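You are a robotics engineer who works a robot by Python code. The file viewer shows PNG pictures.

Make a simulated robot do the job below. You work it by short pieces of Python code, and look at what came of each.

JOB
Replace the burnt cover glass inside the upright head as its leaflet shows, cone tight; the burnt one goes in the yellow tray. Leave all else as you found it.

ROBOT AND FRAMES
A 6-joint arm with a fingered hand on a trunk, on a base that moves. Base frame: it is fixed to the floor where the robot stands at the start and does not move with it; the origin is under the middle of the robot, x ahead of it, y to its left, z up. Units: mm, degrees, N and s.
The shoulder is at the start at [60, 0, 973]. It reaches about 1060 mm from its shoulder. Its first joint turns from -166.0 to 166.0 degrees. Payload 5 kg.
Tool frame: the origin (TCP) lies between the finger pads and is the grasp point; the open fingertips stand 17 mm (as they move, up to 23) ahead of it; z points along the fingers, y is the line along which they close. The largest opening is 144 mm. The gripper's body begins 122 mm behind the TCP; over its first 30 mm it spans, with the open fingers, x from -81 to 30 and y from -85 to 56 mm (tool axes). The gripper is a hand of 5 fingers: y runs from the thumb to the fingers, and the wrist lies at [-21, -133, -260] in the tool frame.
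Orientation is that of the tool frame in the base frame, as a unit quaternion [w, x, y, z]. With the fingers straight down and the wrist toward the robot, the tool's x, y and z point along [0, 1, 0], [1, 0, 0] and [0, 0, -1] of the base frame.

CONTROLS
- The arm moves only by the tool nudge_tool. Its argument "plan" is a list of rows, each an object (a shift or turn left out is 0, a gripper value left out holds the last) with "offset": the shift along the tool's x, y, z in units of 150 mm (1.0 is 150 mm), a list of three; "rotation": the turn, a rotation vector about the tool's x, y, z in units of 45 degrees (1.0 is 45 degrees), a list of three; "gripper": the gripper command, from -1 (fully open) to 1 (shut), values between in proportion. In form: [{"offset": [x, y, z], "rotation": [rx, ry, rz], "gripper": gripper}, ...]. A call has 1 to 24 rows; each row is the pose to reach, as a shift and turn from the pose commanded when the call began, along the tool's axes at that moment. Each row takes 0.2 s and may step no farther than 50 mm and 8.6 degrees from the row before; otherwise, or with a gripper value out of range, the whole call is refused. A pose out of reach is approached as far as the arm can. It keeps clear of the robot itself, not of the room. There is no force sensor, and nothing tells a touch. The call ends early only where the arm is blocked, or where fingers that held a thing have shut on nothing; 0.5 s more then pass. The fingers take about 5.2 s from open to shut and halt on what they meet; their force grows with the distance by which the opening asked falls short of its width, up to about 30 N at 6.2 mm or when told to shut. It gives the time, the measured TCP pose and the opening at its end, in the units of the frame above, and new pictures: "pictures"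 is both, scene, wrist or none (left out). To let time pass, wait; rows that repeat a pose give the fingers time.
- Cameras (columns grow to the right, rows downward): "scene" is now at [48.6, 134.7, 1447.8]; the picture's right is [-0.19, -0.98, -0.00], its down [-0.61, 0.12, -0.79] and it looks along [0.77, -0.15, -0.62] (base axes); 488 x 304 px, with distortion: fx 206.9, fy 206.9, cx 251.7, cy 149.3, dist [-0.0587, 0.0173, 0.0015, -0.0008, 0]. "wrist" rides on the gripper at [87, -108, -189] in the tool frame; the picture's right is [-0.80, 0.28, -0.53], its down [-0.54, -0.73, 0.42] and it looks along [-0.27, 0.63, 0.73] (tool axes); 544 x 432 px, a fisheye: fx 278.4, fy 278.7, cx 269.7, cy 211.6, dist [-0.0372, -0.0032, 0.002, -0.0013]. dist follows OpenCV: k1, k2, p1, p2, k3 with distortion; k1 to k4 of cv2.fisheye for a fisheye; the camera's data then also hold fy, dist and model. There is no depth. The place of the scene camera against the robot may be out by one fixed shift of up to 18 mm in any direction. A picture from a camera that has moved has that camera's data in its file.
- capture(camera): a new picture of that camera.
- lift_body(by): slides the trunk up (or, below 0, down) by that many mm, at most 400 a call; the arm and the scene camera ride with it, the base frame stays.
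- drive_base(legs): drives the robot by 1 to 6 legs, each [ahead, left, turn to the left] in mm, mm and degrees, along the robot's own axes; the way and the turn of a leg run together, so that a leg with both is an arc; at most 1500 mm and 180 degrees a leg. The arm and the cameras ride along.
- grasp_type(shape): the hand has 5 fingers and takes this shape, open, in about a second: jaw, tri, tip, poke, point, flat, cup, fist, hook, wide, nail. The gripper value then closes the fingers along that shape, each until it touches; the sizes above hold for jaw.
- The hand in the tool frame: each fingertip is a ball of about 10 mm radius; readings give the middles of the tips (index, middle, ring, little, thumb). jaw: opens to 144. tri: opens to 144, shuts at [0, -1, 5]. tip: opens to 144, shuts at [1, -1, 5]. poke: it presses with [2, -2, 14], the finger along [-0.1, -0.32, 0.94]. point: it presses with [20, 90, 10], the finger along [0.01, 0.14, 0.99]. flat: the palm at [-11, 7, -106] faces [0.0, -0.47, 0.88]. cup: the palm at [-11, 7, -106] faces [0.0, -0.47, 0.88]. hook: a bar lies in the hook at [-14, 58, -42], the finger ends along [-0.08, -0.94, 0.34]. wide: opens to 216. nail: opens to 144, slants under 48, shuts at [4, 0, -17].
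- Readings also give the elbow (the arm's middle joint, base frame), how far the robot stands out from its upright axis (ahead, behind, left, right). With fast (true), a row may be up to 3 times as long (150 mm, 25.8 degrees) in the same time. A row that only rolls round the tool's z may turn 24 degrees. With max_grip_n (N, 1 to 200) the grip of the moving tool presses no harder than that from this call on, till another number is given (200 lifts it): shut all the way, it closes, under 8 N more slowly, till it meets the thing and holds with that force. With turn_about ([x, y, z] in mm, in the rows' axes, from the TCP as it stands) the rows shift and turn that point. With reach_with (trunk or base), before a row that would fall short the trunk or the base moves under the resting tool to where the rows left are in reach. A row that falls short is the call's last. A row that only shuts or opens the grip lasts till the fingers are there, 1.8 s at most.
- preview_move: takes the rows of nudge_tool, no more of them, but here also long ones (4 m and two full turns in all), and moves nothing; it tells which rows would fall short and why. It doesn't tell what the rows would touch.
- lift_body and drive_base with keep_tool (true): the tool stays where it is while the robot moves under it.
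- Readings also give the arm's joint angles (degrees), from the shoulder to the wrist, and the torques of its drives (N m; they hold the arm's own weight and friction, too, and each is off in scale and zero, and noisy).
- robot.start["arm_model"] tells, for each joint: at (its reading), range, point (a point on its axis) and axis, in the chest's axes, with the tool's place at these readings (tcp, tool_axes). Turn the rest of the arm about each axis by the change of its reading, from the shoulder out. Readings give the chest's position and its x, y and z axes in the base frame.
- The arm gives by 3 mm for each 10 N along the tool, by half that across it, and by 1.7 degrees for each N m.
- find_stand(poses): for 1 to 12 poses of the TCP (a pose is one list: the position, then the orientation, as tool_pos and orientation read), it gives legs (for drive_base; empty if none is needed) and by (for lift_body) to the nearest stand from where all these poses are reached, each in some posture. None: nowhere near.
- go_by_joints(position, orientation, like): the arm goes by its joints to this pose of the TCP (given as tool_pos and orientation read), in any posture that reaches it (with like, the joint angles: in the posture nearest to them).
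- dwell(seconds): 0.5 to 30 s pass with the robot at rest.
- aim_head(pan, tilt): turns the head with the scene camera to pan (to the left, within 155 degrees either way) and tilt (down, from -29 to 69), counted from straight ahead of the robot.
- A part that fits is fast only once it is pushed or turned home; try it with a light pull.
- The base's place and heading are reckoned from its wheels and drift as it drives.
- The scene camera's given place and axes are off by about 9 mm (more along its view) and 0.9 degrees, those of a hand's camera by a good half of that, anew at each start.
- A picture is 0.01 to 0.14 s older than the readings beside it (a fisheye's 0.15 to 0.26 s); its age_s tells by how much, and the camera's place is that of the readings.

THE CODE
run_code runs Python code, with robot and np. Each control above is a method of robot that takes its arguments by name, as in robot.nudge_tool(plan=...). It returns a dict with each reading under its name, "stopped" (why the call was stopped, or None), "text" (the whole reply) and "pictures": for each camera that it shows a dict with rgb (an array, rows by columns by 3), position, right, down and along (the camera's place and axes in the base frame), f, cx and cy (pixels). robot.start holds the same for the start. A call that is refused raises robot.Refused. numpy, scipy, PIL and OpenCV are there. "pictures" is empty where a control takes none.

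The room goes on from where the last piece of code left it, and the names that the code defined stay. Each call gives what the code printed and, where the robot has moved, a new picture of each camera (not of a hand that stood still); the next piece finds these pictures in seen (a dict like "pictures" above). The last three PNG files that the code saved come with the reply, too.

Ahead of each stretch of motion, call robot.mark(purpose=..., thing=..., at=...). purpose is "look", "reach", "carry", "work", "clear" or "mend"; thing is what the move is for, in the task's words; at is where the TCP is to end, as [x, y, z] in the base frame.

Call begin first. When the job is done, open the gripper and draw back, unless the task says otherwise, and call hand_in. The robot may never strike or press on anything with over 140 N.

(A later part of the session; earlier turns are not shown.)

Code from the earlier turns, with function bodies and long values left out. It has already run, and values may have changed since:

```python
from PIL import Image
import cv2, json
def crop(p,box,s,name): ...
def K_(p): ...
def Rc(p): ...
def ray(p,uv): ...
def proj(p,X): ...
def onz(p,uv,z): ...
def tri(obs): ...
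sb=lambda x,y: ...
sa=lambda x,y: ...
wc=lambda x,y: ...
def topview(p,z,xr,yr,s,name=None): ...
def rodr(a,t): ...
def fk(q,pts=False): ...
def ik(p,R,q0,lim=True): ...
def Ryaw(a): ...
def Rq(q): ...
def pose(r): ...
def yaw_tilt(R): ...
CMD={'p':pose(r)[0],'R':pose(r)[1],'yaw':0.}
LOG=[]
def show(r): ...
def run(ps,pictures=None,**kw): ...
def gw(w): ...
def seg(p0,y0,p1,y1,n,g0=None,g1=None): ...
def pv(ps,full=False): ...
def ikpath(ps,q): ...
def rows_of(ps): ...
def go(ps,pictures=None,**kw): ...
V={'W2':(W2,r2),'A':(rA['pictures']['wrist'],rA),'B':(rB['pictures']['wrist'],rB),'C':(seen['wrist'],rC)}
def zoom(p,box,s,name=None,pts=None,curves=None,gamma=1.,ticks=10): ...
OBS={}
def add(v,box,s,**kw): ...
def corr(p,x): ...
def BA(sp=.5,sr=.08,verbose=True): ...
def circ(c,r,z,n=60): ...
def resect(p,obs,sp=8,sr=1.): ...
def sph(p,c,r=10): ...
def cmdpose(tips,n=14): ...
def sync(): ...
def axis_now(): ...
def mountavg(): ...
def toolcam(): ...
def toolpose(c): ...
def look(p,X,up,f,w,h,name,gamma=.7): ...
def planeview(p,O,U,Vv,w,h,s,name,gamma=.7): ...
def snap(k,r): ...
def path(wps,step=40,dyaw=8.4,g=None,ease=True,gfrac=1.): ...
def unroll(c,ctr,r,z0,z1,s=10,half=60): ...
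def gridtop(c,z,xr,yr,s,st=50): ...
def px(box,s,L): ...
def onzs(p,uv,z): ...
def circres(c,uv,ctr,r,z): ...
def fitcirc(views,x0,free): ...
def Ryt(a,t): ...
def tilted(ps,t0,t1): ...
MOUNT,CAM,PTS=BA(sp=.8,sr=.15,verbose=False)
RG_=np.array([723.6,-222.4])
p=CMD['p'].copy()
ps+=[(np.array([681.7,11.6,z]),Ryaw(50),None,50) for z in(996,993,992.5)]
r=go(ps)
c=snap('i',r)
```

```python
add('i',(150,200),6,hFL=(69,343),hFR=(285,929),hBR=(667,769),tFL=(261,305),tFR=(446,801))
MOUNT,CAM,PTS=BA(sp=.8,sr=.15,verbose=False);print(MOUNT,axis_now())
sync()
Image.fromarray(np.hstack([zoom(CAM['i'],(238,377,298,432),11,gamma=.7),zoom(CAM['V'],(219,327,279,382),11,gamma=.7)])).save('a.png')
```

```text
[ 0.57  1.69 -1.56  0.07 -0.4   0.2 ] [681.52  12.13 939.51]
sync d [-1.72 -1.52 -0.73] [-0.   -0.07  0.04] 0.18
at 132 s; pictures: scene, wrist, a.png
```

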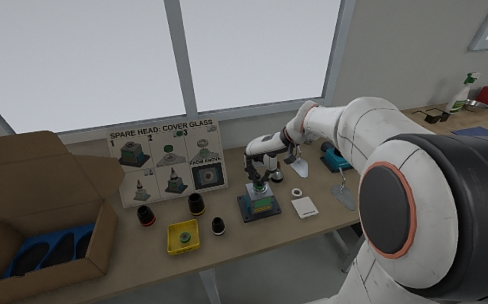

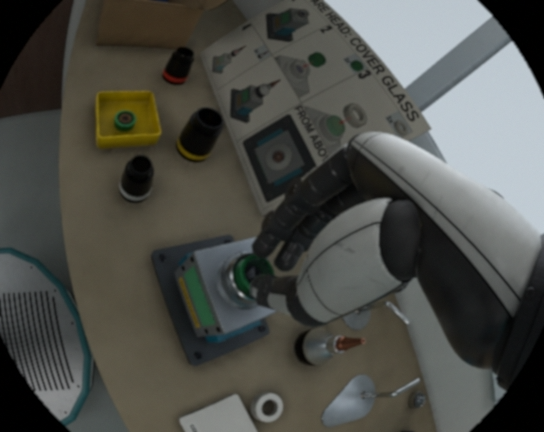

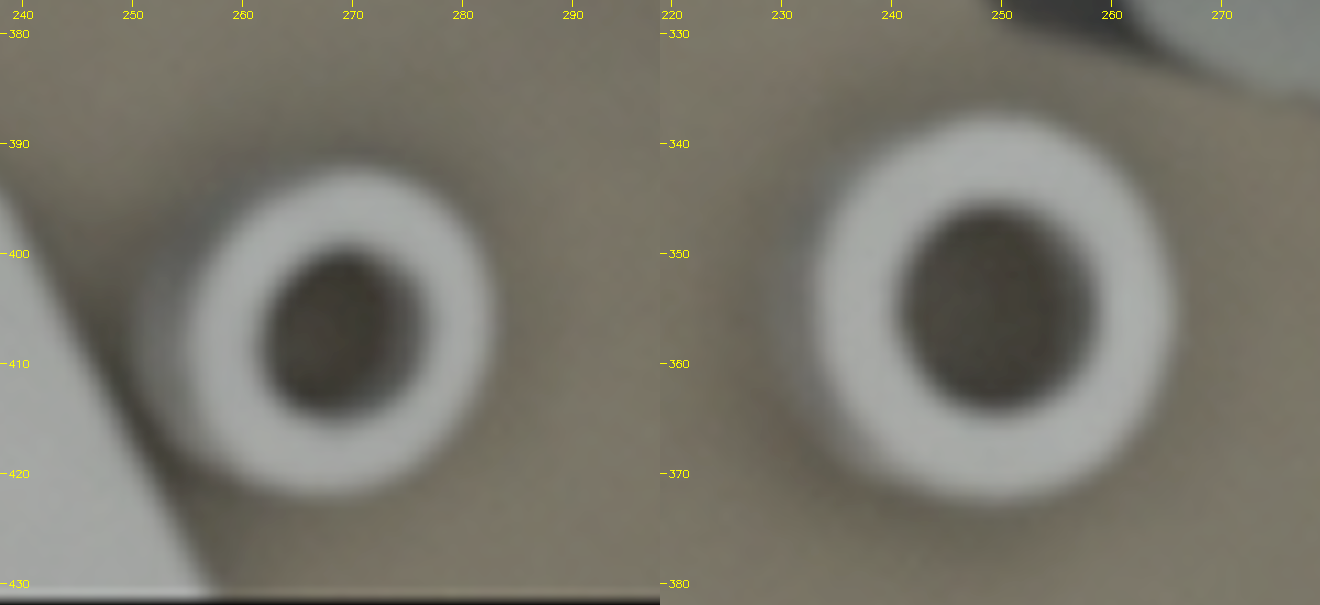

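```python
ro=px((238,377),11,[(186,360),(205,260),(270,190),(355,165),(440,195),(485,260),(496,330),(470,420),(400,480),(320,497),(235,470),(195,420)])
rh2=px((238,377),11,[(256,345),(280,275),(345,240),(405,262),(432,325),(405,400),(335,428),(278,402)])
for z in (854.5,):
    print(fitcirc([(CAM['i'],ro)],[708,-157,22,z],[0,1,2]),fitcirc([(CAM['i'],rh2)],[708,-157,12,z],[0,1,2]))
RG_=fitcirc([(CAM['i'],rh2)],[708,-157,12,854.5],[0,1,2])[0][:2]
e=(PTS['pBL']-PTS['pBR'])[:2];e/=np.linalg.norm(e);nrm=np.array([e[1],-e[0]]);print('to pad edge',(RG_-PTS['pBL'][:2])@nrm)
a=zoom(CAM['i'],(285,315,375,385),7,gamma=.7,pts=[proj(CAM['i'],[810,-101,953])],curves=[proj(CAM['i'],circ([810,-101],27.5,866))])
b=zoom(CAM['U'],(265,90,365,190),7,gamma=.7,pts=[proj(CAM['U'],[810,-101,953])],curves=[proj(CAM['U'],circ([810,-101],27.5,866))])
Image.fromarray(np.hstack([np.pad(a,((0,210),(0,0),(0,0))),b])).save('a.png')
zoom(CAM['i'],(165,380,305,432),7,'b.png',gamma=.7,pts=[proj(CAM['i'],X) for X in PTS.values()])
T=np.array([r['fingertips'] for r in LOG if 25<r['width']<56]);print(T.mean(0))
```

```text
(array([ 708.31, -157.7 ,   22.56,  854.5 ]), 0.29) (array([ 708.48, -157.8 ,   12.71,  854.5 ]), 0.18)
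to pad edge 30.21740383487552
[[ 12.42  30.29   5.79]
 [-12.78  30.64   5.5 ]
 [-35.4   -7.55 -89.45]
 [-52.06  -8.86 -97.09]
 [  1.01 -33.76   4.15]]
at 132 s; pictures: a.png, b.png
```

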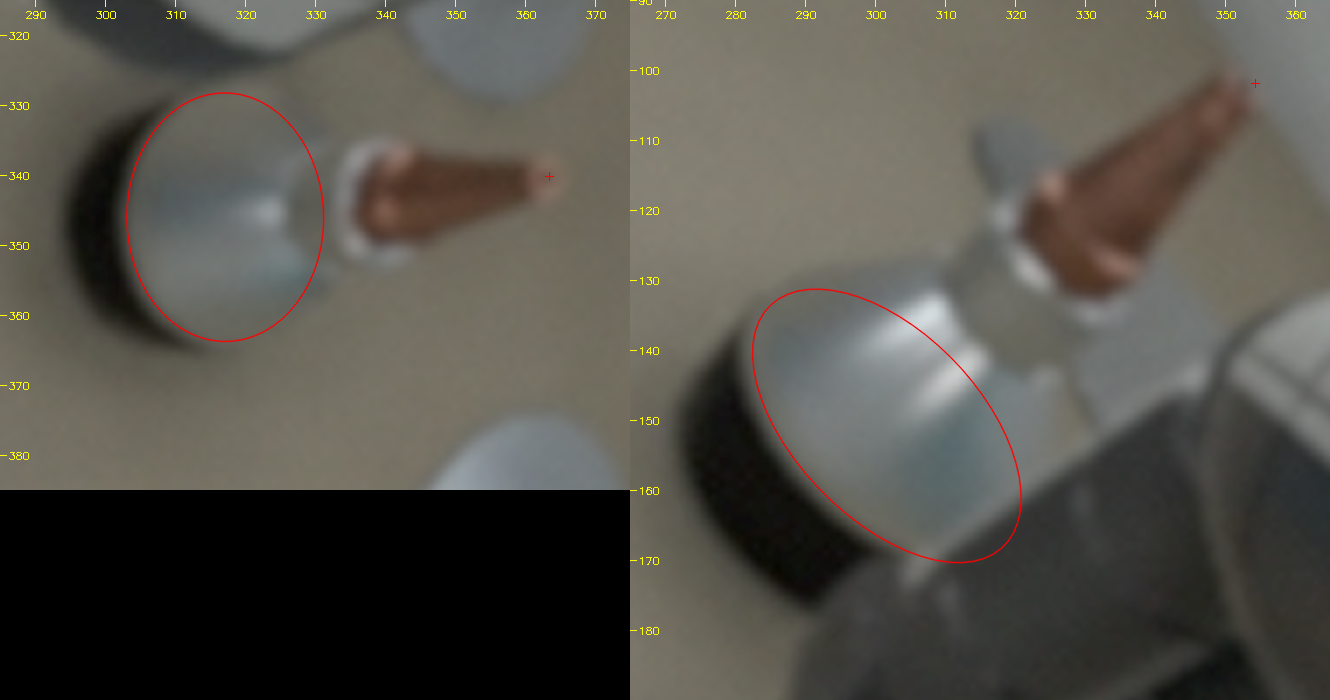

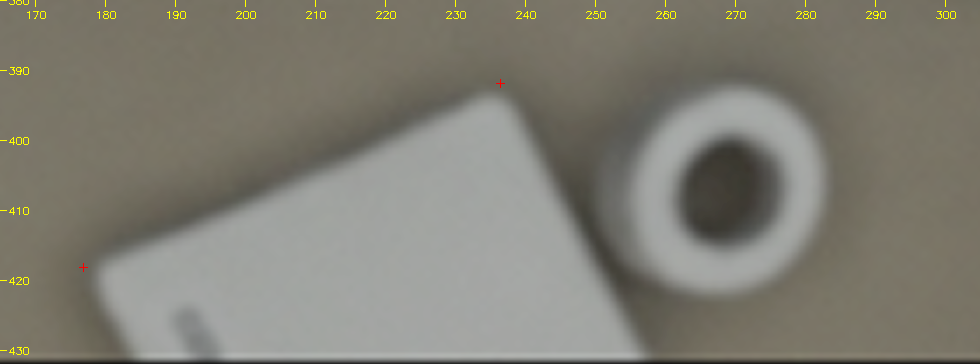

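```python
YR=98;TR_=-1.9
robot.mark(purpose="mend",thing="white ring (slipped onto the table)",at=[*RG_,856.5])
ps=path([[686,-45,1000,70],[700,-140,965,94],[*RG_,915,YR],[*RG_,882,YR]],step=28,g=(gw(20),gw(52)),gfrac=.7)
r=go(tilted(ps,0,TR_))
c=snap('j',r);print(toolpose(c)[0])
zoom(c,(120,60,380,380),4,'a.png',pts=[proj(c,X) for X in PTS.values()],curves=[proj(c,circ(RG_,12.4,854.5))],gamma=.7)
zoom(c,(215,240,295,320),10,'c.png',gamma=.7)
zoom(robot.capture(camera='scene')['pictures']['scene'],(245,130,345,220),10,'b.png',gamma=.6)
```

```text
t 134.1 pos [ 710.1 -157.8  881.4] err [ 1.62  0.   -0.6 ] yaw/tilt 97.91 [-0.59  1.91] roterr [ 0.03  0.33 -0.08] w 50.2 stopped None
  q [28.6, 37.0, 0.0, 82.6, -2.6, 104.8, -168.4] tau [-0.49, -28.83, 0.64, -12.57, 1.85, 2.18, -0.03] chest [146.6, 0.4, 1048.4]
  tips [[12.8, 35.8, 6.4], [-12.1, 36.1, 5.4], [-34.5, -10.0, -79.4], [-51.4, -11.9, -88.0], [-0.4, -38.1, 4.2]]
[ 711.49 -158.2   882.42]
at 134 s; pictures: scene, wrist, a.png, c.png, b.png
```

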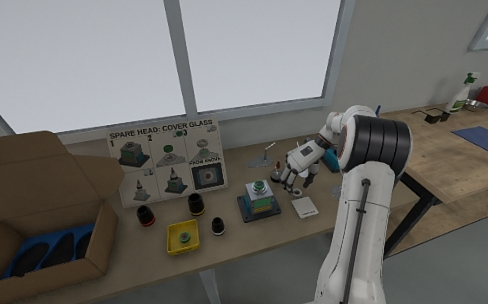

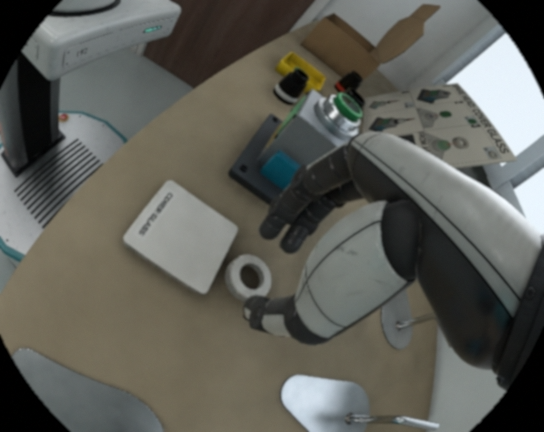

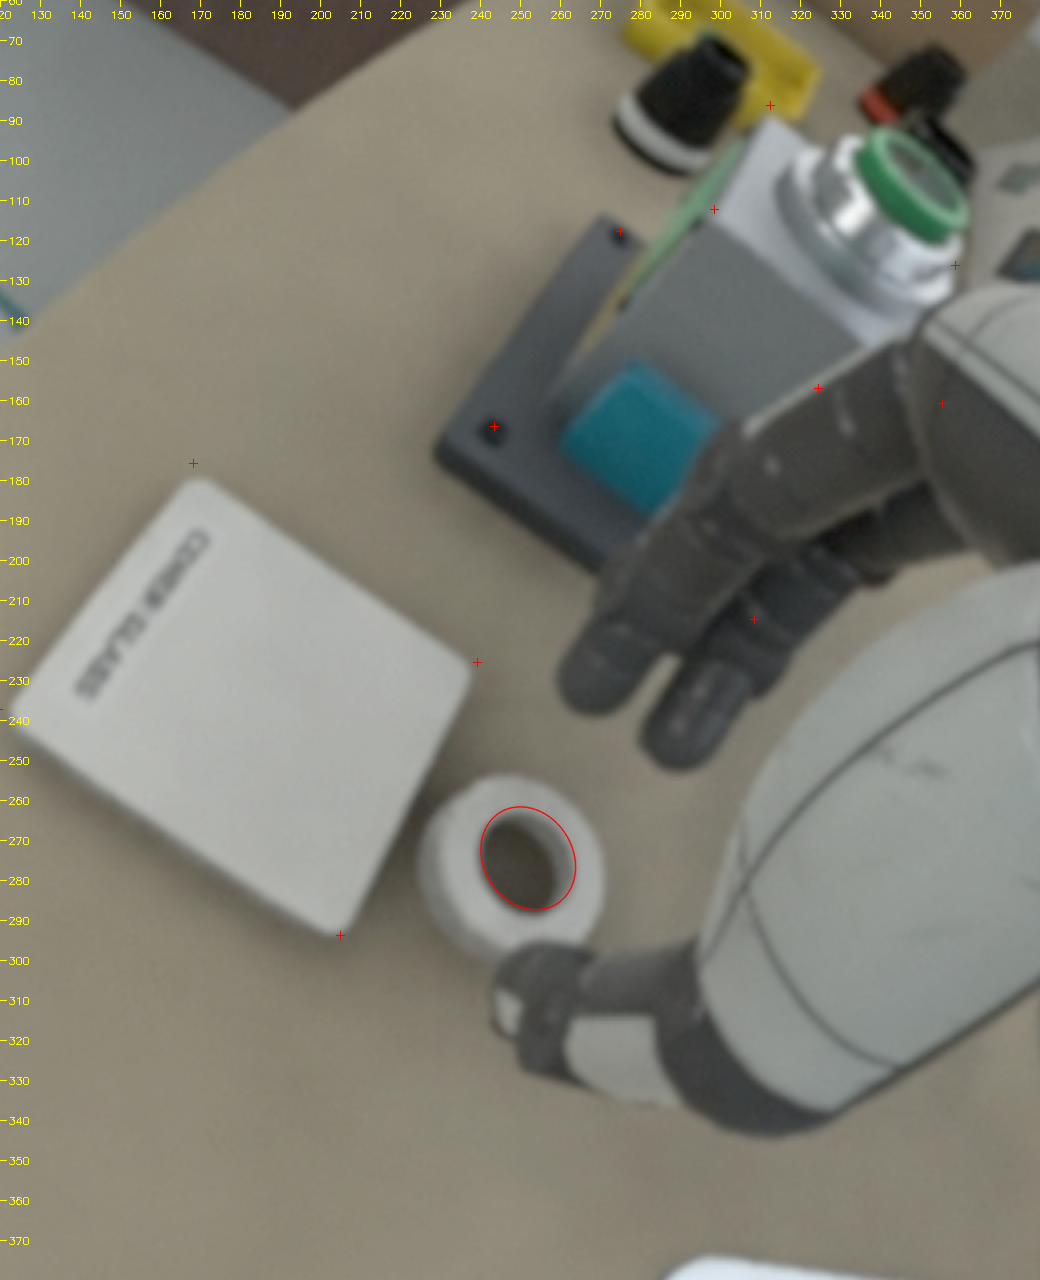

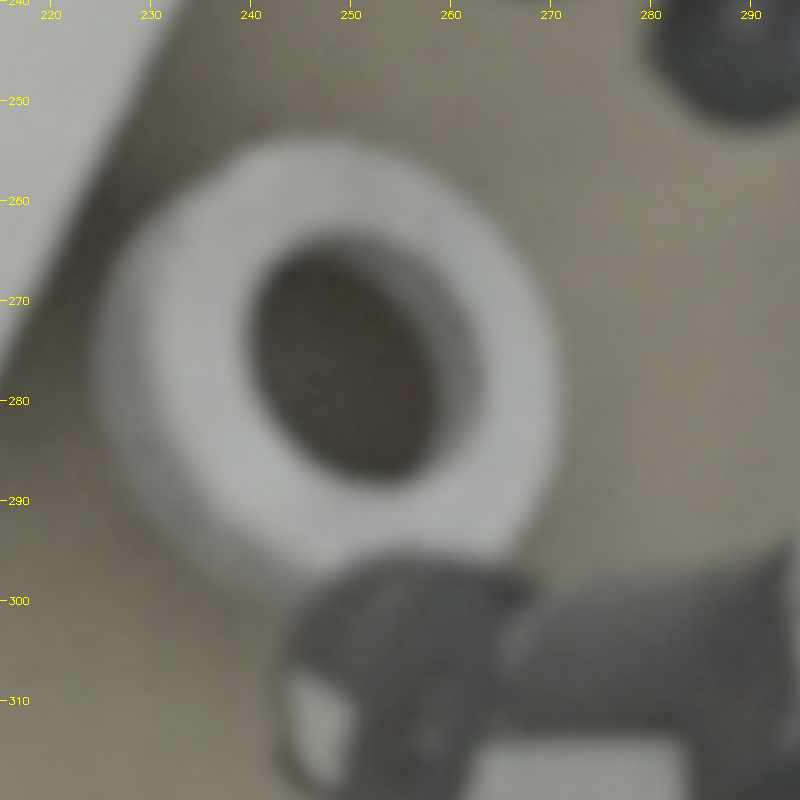

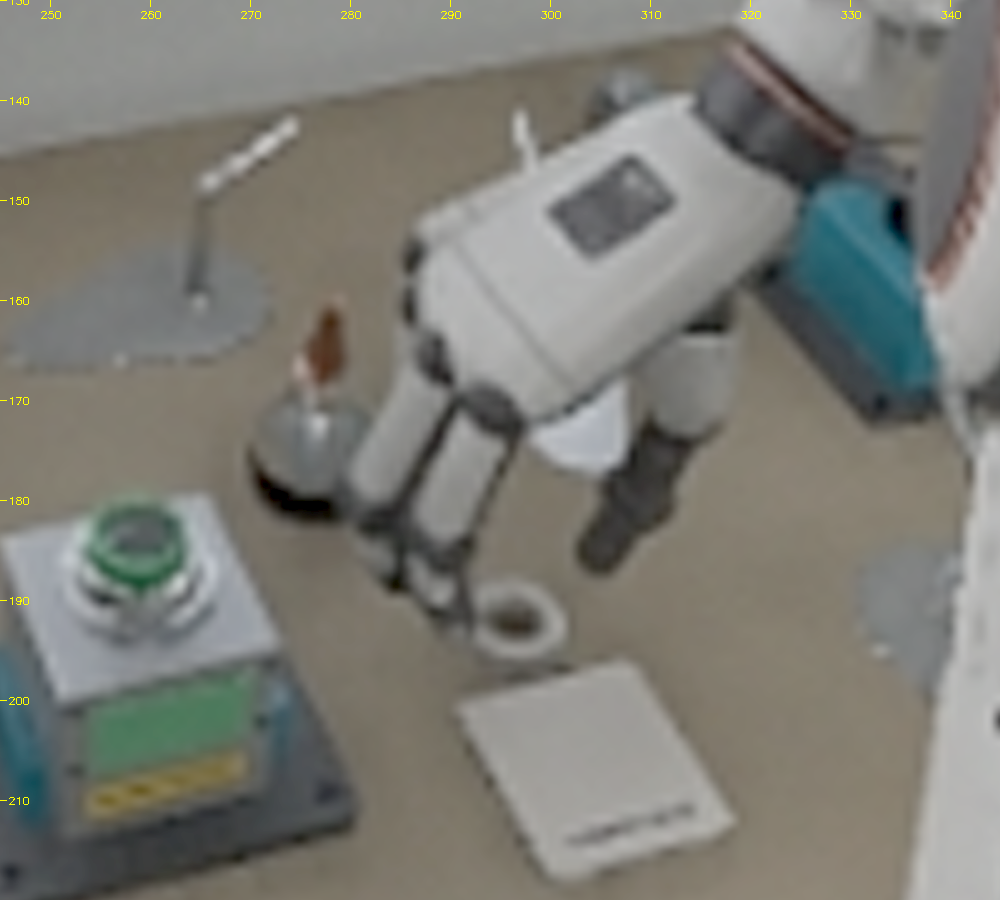

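```python
hj=px((215,240),10,[(243,335),(258,275),(300,237),(355,229),(420,255),(470,310),(489,385),(472,450),(430,485),(375,490),(305,458),(260,400)])
x,s=fitcirc([(c,hj)],[708,-157,12.3,854.5],[0,1,2]);tp=toolpose(c)[0];print(x,s,'ring - tcp',x[:2]-tp[:2])
g=CMD['p'][:2]+(x[:2]-tp[:2])+[.3,.4]
print(g)
r=go([(np.array([*g,z]),Ryt(YR,TR_),gw(44),YR) for z in(873,865,859.5,857,856.2)])
c=snap('k',r);print(toolpose(c)[0])
Image.fromarray(np.hstack([zoom(k,(225,225,305,315),8,gamma=.6) for k in(c,V['g'][0])])).save('a.png')
```

```text
[ 708.96 -159.27   12.74  854.5 ] 0.2 ring - tcp [-2.52 -1.07]
[ 706.26 -158.47]
t 135.4 pos [ 708.3 -156.3  858.4] err [2.04 2.17 2.2 ] yaw/tilt 98.03 [-0.46  1.69] roterr [-0.19  0.2   0.04] w 44.0 stopped None
  q [28.6, 38.3, 0.0, 84.2, -0.9, 101.3, -168.1] tau [-0.42, -26.86, 0.57, -11.57, 1.24, 1.51, -0.13] chest [146.4, 0.6, 1048.5]
  tips [[11.2, 31.7, 6.1], [-11.2, 32.1, 5.9], [-34.5, -10.0, -79.4], [-51.4, -11.9, -88.0], [0.2, -30.8, 3.8]]
[ 707.71 -155.74  858.79]
at 135 s; pictures: scene, wrist, a.png
```

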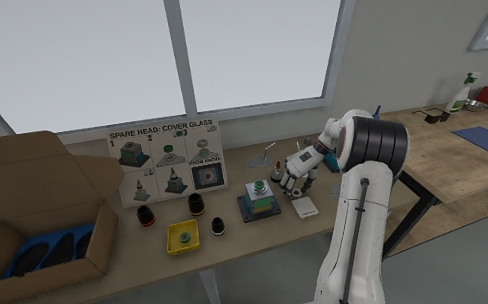

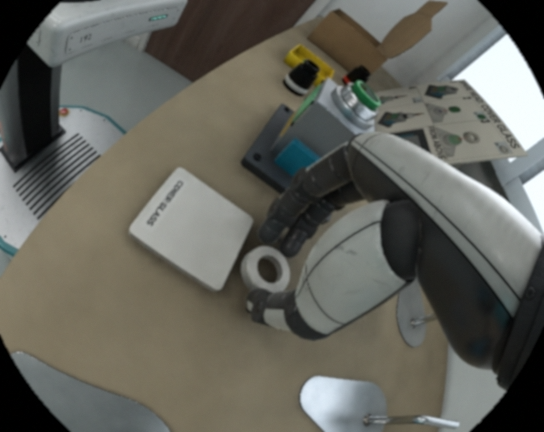

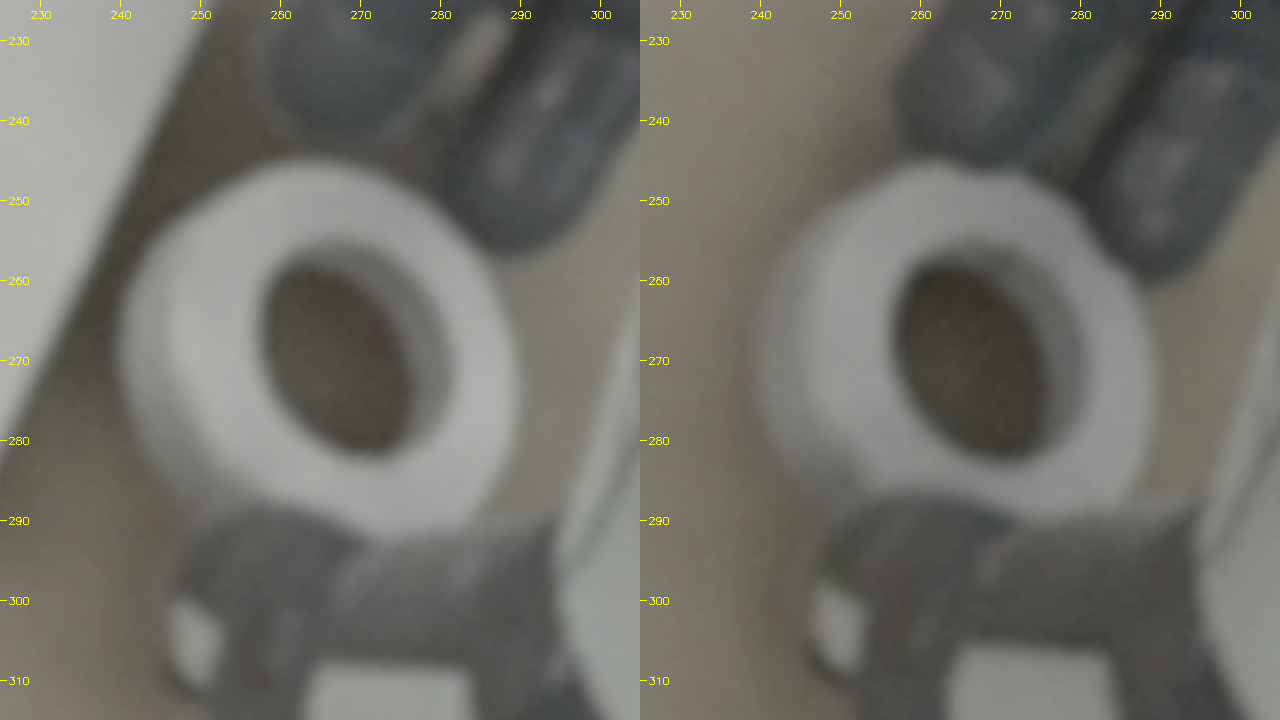

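```python
TR_=-0.7
g=CMD['p'][:2]+[.3,-.3]
robot.mark(purpose="mend",thing="white ring (slipped onto the table)",at=[*g,863])
r=go([(np.array([*g,855.6]),Ryt(YR,TR_),None,YR),(np.array([*g,855.6]),Ryt(YR,TR_),1,YR)],max_grip_n=6)
c=snap('l',r);print(toolpose(c)[0])
Image.fromarray(np.hstack([zoom(k,(225,225,305,315),8,gamma=.6) for k in(c,V['g'][0])])).save('a.png')
```

```text
t 136.7 pos [ 708.9 -158.3  858.1] err [2.34 0.47 2.5 ] yaw/tilt 97.8 [-0.14  0.34] roterr [-0.36  0.04 -0.2 ] w 37.1 stopped None
  q [28.2, 37.5, 0.0, 84.9, -0.9, 99.4, -166.9] tau [-1.33, -24.8, 0.59, -10.54, 1.64, 1.83, -0.19] chest [146.3, 0.4, 1048.5]
  tips [[11.4, 27.7, 5.8], [-11.9, 28.4, 4.8], [-35.2, -10.6, -85.0], [-51.5, -9.8, -93.7], [-0.3, -29.0, 4.6]]
[ 707.96 -158.4   857.82]
at 137 s; pictures: scene, wrist, a.png
```

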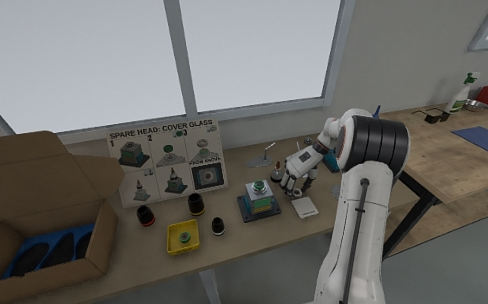

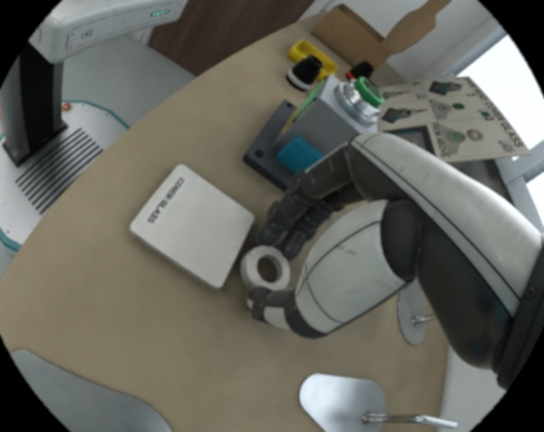

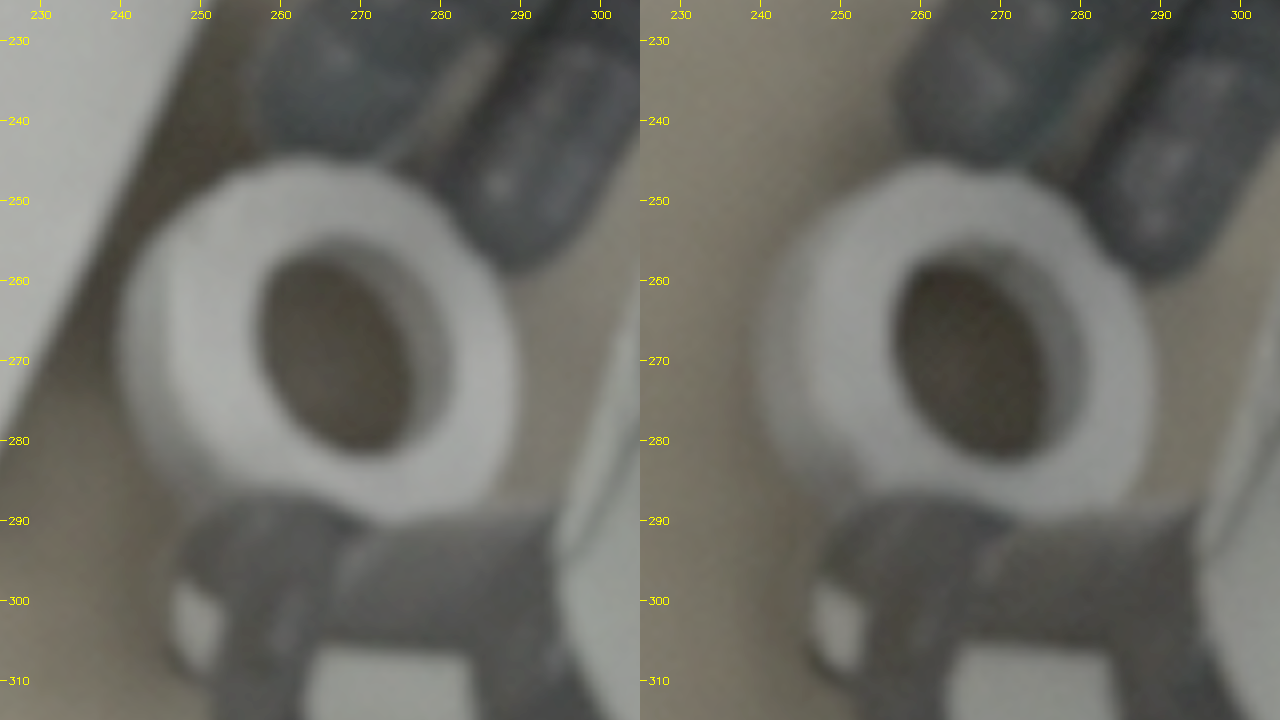

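```python
r=go([(np.array([*g,z]),Ryt(YR,TR_),None,YR) for z in(859,861.5,862)])
c1=snap('m1',r)
r=robot.dwell(seconds=1.5);show(r);c2=snap('m2',r)
Image.fromarray(np.hstack([zoom(k,(232,232,302,312),6.5,gamma=.6,pts=[(257,268),(281,268),(268,254),(268,282),(258,286.5),(266,245)]) for k in(c,c1,c2)])).save('a.png')
```

```text
t 137.4 pos [ 708.2 -158.5  860.9] err [ 1.64  0.27 -1.1 ] yaw/tilt 97.91 [-0.05  0.69] roterr [-0.01 -0.05 -0.09] w 36.3 stopped None
  q [28.3, 37.4, 0.0, 84.7, -1.1, 100.3, -167.3] tau [-0.13, -28.55, 0.72, -12.28, 1.63, 2.28, -0.06] chest [146.6, 0.5, 1048.4]
  tips [[11.4, 27.7, 5.8], [-11.2, 28.3, 5.9], [-36.0, -8.5, -91.8], [-52.2, -8.5, -100.2], [-0.3, -29.0, 4.6]]
t 138.9 pos [ 708.  -158.5  860.8] err [ 1.44  0.27 -1.2 ] yaw/tilt 97.8 [-0.17  0.79] roterr [ 0.1   0.07 -0.2 ] w 35.6 stopped None
  q [28.3, 37.5, 0.0, 84.6, -1.1, 100.3, -167.3] tau [-0.67, -28.56, 0.7, -12.59, 1.7, 2.2, -0.03] chest [146.6, 0.5, 1048.4]
  tips [[11.4, 27.7, 5.8], [-11.2, 28.3, 5.9], [-36.1, -5.6, -92.7], [-52.8, -7.6, -99.8], [-0.3, -29.0, 4.6]]
at 139 s; pictures: scene, wrist, a.png
```

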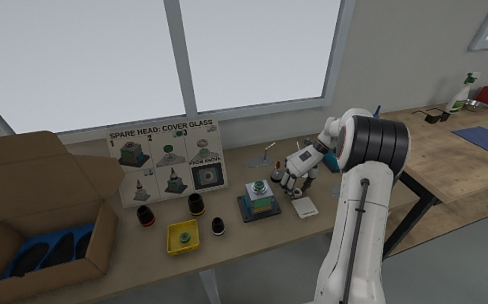

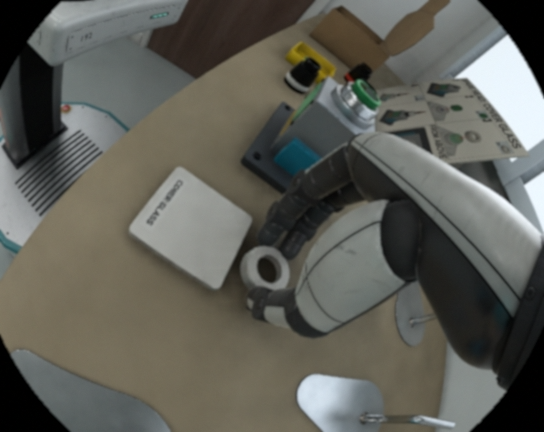

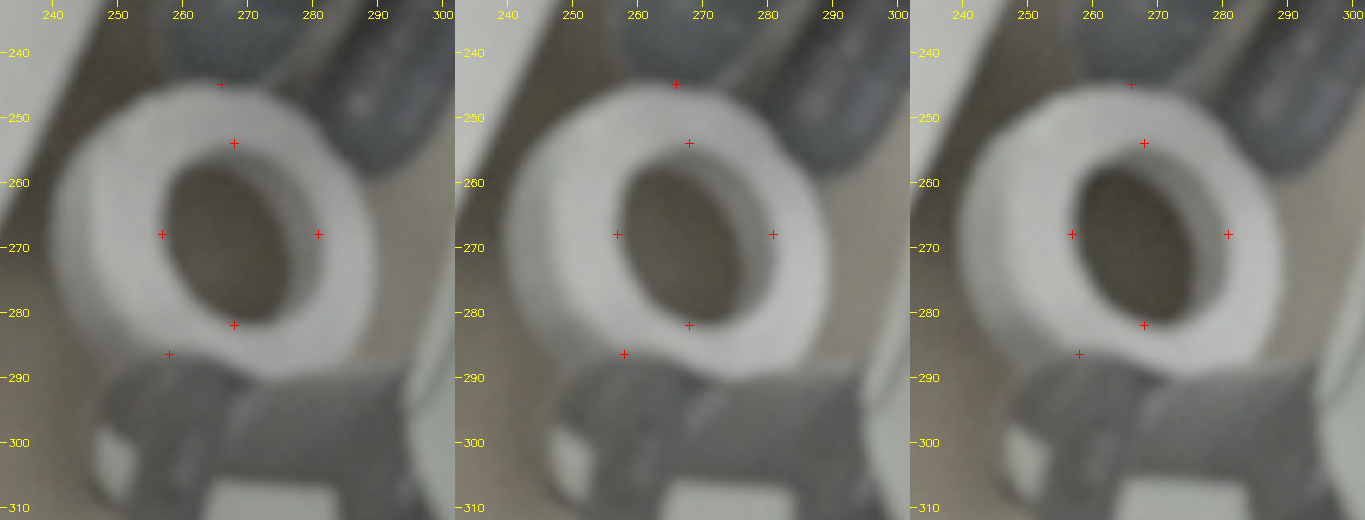

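```python
def shift(a,b,box):
    x0,y0,x1,y1=box;A=cv2.cvtColor(a['rgb'],cv2.COLOR_RGB2GRAY).astype(np.float32);Bm=cv2.cvtColor(b['rgb'],cv2.COLOR_RGB2GRAY).astype(np.float32)
    M=np.array([[1,0,x0],[0,1,y0]],np.float32)
    cc,M=cv2.findTransformECC(A[y0:y1,x0:x1],Bm,M,cv2.MOTION_TRANSLATION,(3,100,1e-6),None,3);return M[:,2]-[x0,y0]
r=robot.dwell(seconds=2);show(r);c3=snap('m3',r)
for k in(c1,c2,c3):print('hole',shift(c,k,(253,251,285,285)),'thumb',shift(c,k,(244,292,290,322)),'fingers',shift(c,k,(268,222,305,246)))
Image.fromarray(np.hstack([zoom(k,(232,232,302,312),6.5,gamma=.6,pts=[(257,268),(281,268),(268,254),(268,282),(258,286.5),(266,245)]) for k in(c1,c2,c3)])).save('a.png')
```

```text
t 140.9 pos [ 708.  -158.5  860.8] err [ 1.44  0.27 -1.2 ] yaw/tilt 97.8 [-0.17  0.79] roterr [ 0.1   0.07 -0.2 ] w 35.4 stopped None
  q [28.3, 37.5, 0.0, 84.6, -1.1, 100.3, -167.3] tau [-0.64, -28.42, 0.65, -12.57, 1.69, 2.22, -0.02] chest [146.6, 0.5, 1048.4]
  tips [[11.4, 27.7, 5.8], [-13.6, 27.2, 4.5], [-36.1, -5.6, -92.7], [-52.8, -7.6, -99.8], [1.2, -28.6, 3.8]]
hole [-0.15  0.15] thumb [ 0.32 -0.02] fingers [-0.31 -0.01]
hole [-0.41  0.13] thumb [ 0.12 -0.54] fingers [-0.25  0.14]
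hole [-0.78  0.34] thumb [-0.76 -1.1 ] fingers [0.7  0.32]
at 141 s; pictures: scene, wrist, a.png
```

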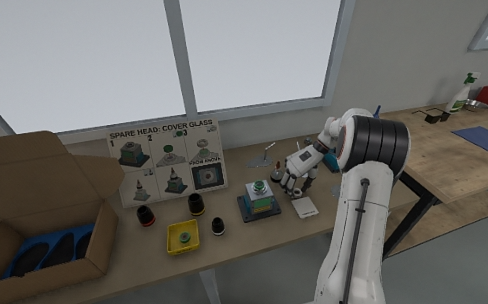

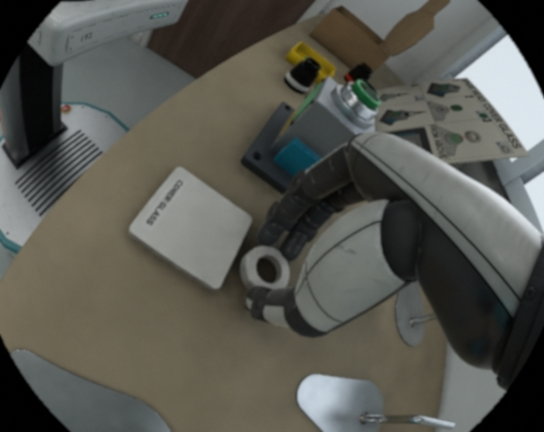

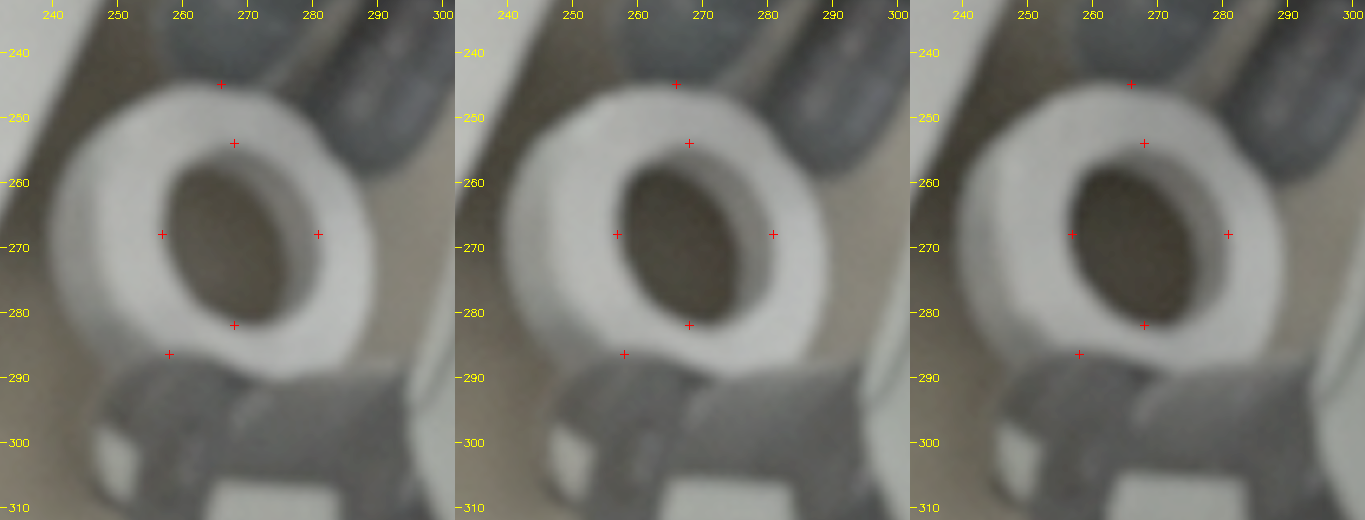

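```python
def transfer(k,ref,names,h=6):
    """find features of view ref in the near-identical view k"""
    for n in names:
        u=OBS[n][ref];x,y=int(round(u[0])),int(round(u[1]))
        OBS[n][k]=u+shift(V[ref][0],V[k][0],(x-h,y-h,x+h+1,y+h+1))
transfer('f','V',['hFL','tFL','tFR','tBR','pFL','pBL','pBR','pFR'],8)
transfer('e','W',['hFL','hFR','tFL','tFR'],7)
add('j',(120,60),4,hFL=(620,236),hFR=(493,432),tFR=(710,216),pFL=(196,469),pBL=(479,668),pBR=(340,943))
MOUNT,CAM,PTS=BA(sp=.8,sr=.15,verbose=False);print(MOUNT,axis_now())
AXc=axis_now()[:2];ZT=axis_now()[2]
gf=px((160,95),8,[(243,160),(265,118),(320,98),(385,115),(435,160),(452,212),(428,250),(375,262),(315,245),(265,207)])
ge=px((215,235),10,[(402,320),(418,247),(463,203),(525,190),(600,222),(655,285),(680,370),(662,445),(615,485),(560,493),(485,463),(428,400)])
x,s=fitcirc([(CAM['f'],gf),(CAM['e'],ge)],[*AXc,14,970],[0,1,2,3]);print('new glass in seat',x,s);GC=x[:2]
print(pv([([700,-135,975],Ryt(YR,0)),([686,-30,1008],Ryt(YR,0)),([682,12,980],Ryt(YR,0))]))
```

```text
[ 0.33  2.01 -1.3   0.1  -0.4   0.21] [681.55  12.18 938.8 ]
new glass in seat [680.64  11.83  13.71 970.89] 0.38
every row is in reach
at 141 s; pictures: scene, wrist
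```

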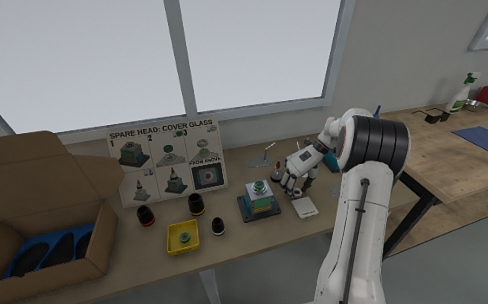

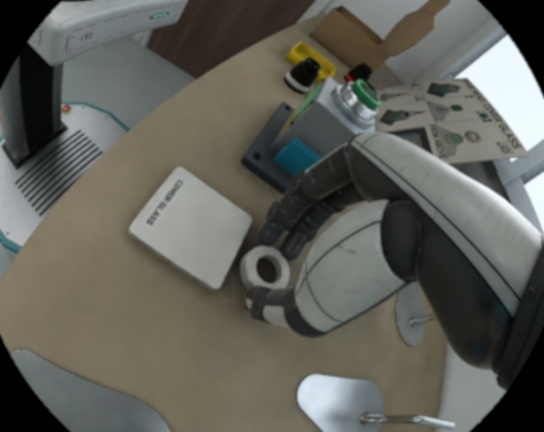

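```python
TR_=-0.3
robot.mark(purpose="mend",thing="white ring (fresh grip after the slip)",at=[*g,857.5])
r=go([(np.array([*g,858]),Ryt(YR,TR_),None,YR),(np.array([*g,858]),Ryt(YR,TR_),gw(41),YR),(np.array([*g,855.2]),Ryt(YR,TR_),None,YR),(np.array([*g,855]),Ryt(YR,TR_),None,YR),(np.array([*g,855]),Ryt(YR,TR_),1,YR)],max_grip_n=5)
cn=snap('n',r);print(toolpose(cn)[0])
print('hole',shift(c,cn,(253,251,285,285)),'thumb',shift(c,cn,(244,292,290,322)),'fingers',shift(c,cn,(268,222,305,246)))
Image.fromarray(np.hstack([zoom(k,(232,232,302,312),8,gamma=.6,pts=[(257,268),(281,268),(268,254),(268,282),(258,286.5),(266,245)]) for k in(c,cn)])).save('a.png')
```

```text
t 143.2 pos [ 708.3 -158.1  857.1] err [1.74 0.67 2.1 ] yaw/tilt 97.8 [-0.35  0.09] roterr [-0.21  0.31 -0.2 ] w 35.6 stopped None
  q [28.1, 37.5, 0.0, 85.0, -1.1, 99.4, -166.6] tau [-1.69, -24.68, 0.48, -11.03, 1.66, 1.64, -0.24] chest [146.2, 0.4, 1048.5]
  tips [[13.6, 25.9, 5.8], [-11.9, 27.3, 5.7], [-35.6, -10.8, -85.3], [-51.2, -9.6, -94.1], [1.0, -31.2, 4.1]]
[ 708.07 -157.3   858.46]
hole [-0.74  1.01] thumb [-0.64  0.69] fingers [-0.55  0.7 ]
at 143 s; pictures: scene, wrist, a.png
```

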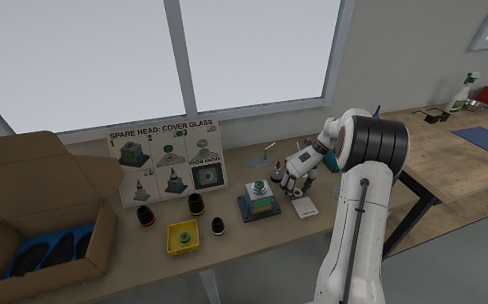

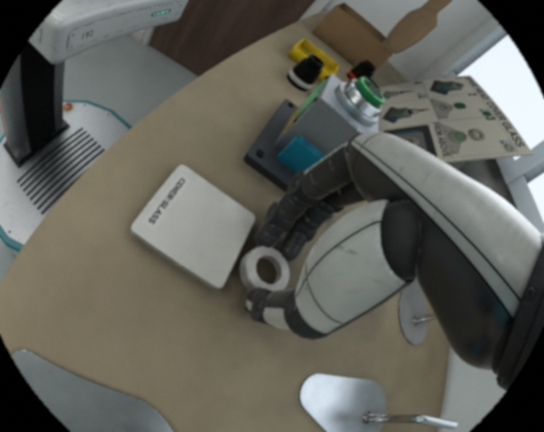

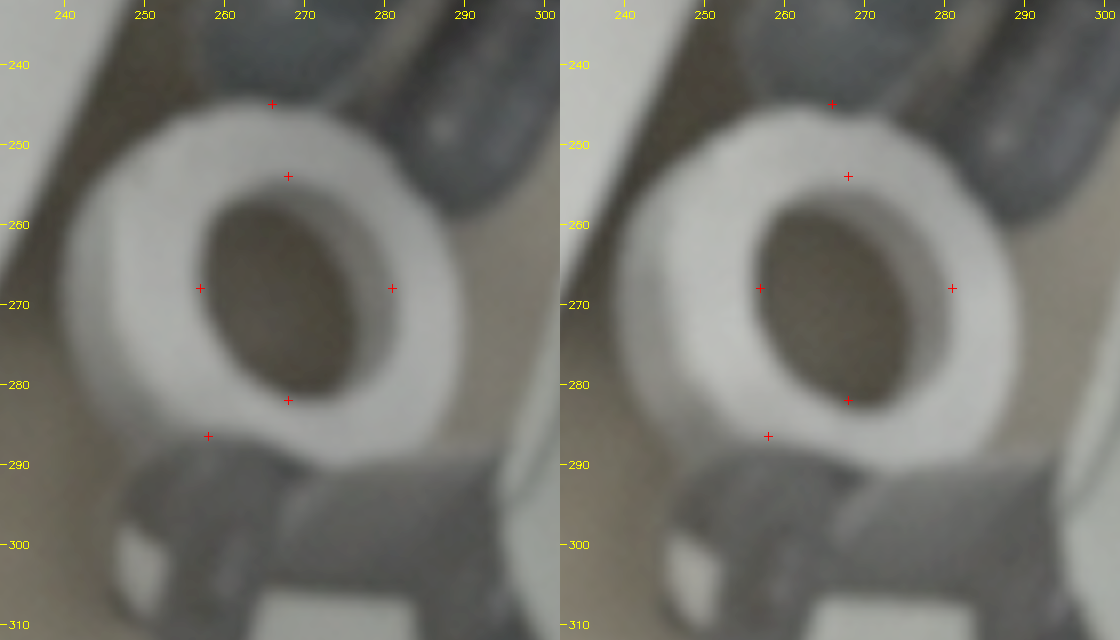

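```python
robot.mark(purpose="carry",thing="white ring (onto the new glass)",at=[681.1,12,982])
tg=np.array([680.6,11.6])
r=go([(np.array([*g,z]),Ryt(YR,TR_),None,YR) for z in(860,868,874)],max_grip_n=3.5)
co=snap('o',r);sh=shift(cn,co,(253,251,285,285));st=shift(cn,co,(244,292,290,322));print('hole',sh,'thumb',st)
ok=np.linalg.norm(st)<1.3 and r['width']>34.3
if ok:
    ps=path([[705,-154,930,YR],[696,-95,990,YR],[685,-20,1003,YR],[*tg,997,YR]],step=36,ease=False)
    ps+=[(np.array([*tg,z]),None,None,YR) for z in(992.5,992)]
    r=go(tilted(ps,TR_,TR_))
cp=snap('p',r);print(toolpose(cp)[0])
zoom(cp,(130,200,330,380),6,'a.png',pts=[proj(cp,X) for X in PTS.values()],gamma=.7)
Image.fromarray(np.hstack([zoom(k,(232,232,302,312),6.5,gamma=.6,pts=[(257,268),(281,268),(268,254),(268,282),(258,286.5),(266,245)]) for k in(cn,co,cp)])).save('b.png')
zoom(robot.capture(camera='scene')['pictures']['scene'],(225,150,305,230),10,'c.png',gamma=.6)
```

```text
t 144.3 pos [ 708.2 -158.1  874.2] err [1.64 0.67 0.2 ] yaw/tilt 97.79 [-0.47  0.2 ] roterr [-0.1   0.43 -0.2 ] w 35.0 stopped None
  q [28.1, 36.3, 0.0, 84.5, -2.0, 101.5, -166.9] tau [-1.14, -27.87, 0.63, -13.0, 1.62, 2.23, 0.03] chest [146.5, 0.5, 1048.4]
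  tips [[13.5, 27.0, 5.7], [-11.9, 27.3, 5.7], [-35.3, -7.5, -89.3], [-51.8, -9.8, -96.3], [0.2, -31.0, 4.4]]
hole [-0.17  0.08] thumb [0.58 0.22]
t 146.6 pos [681.4  13.7 992.5] err [0.8 2.1 0.5] yaw/tilt 97.8 [-0.46  0.08] roterr [-0.21  0.42 -0.2 ] w 35.0 stopped None
  q [12.8, 16.3, 0.0, 96.7, 3.6, 100.5, -150.6] tau [-0.12, -22.64, 0.55, -13.83, 2.17, 1.9, -0.05] chest [146.2, -0.7, 1048.2]
  tips [[13.5, 27.0, 5.7], [-11.9, 27.3, 5.7], [-35.0, -8.0, -87.6], [-51.7, -10.0, -95.6], [0.7, -29.8, 3.6]]
[681.52  13.32 991.29]
at 147 s; pictures: scene, wrist, a.png, b.png, c.png
```

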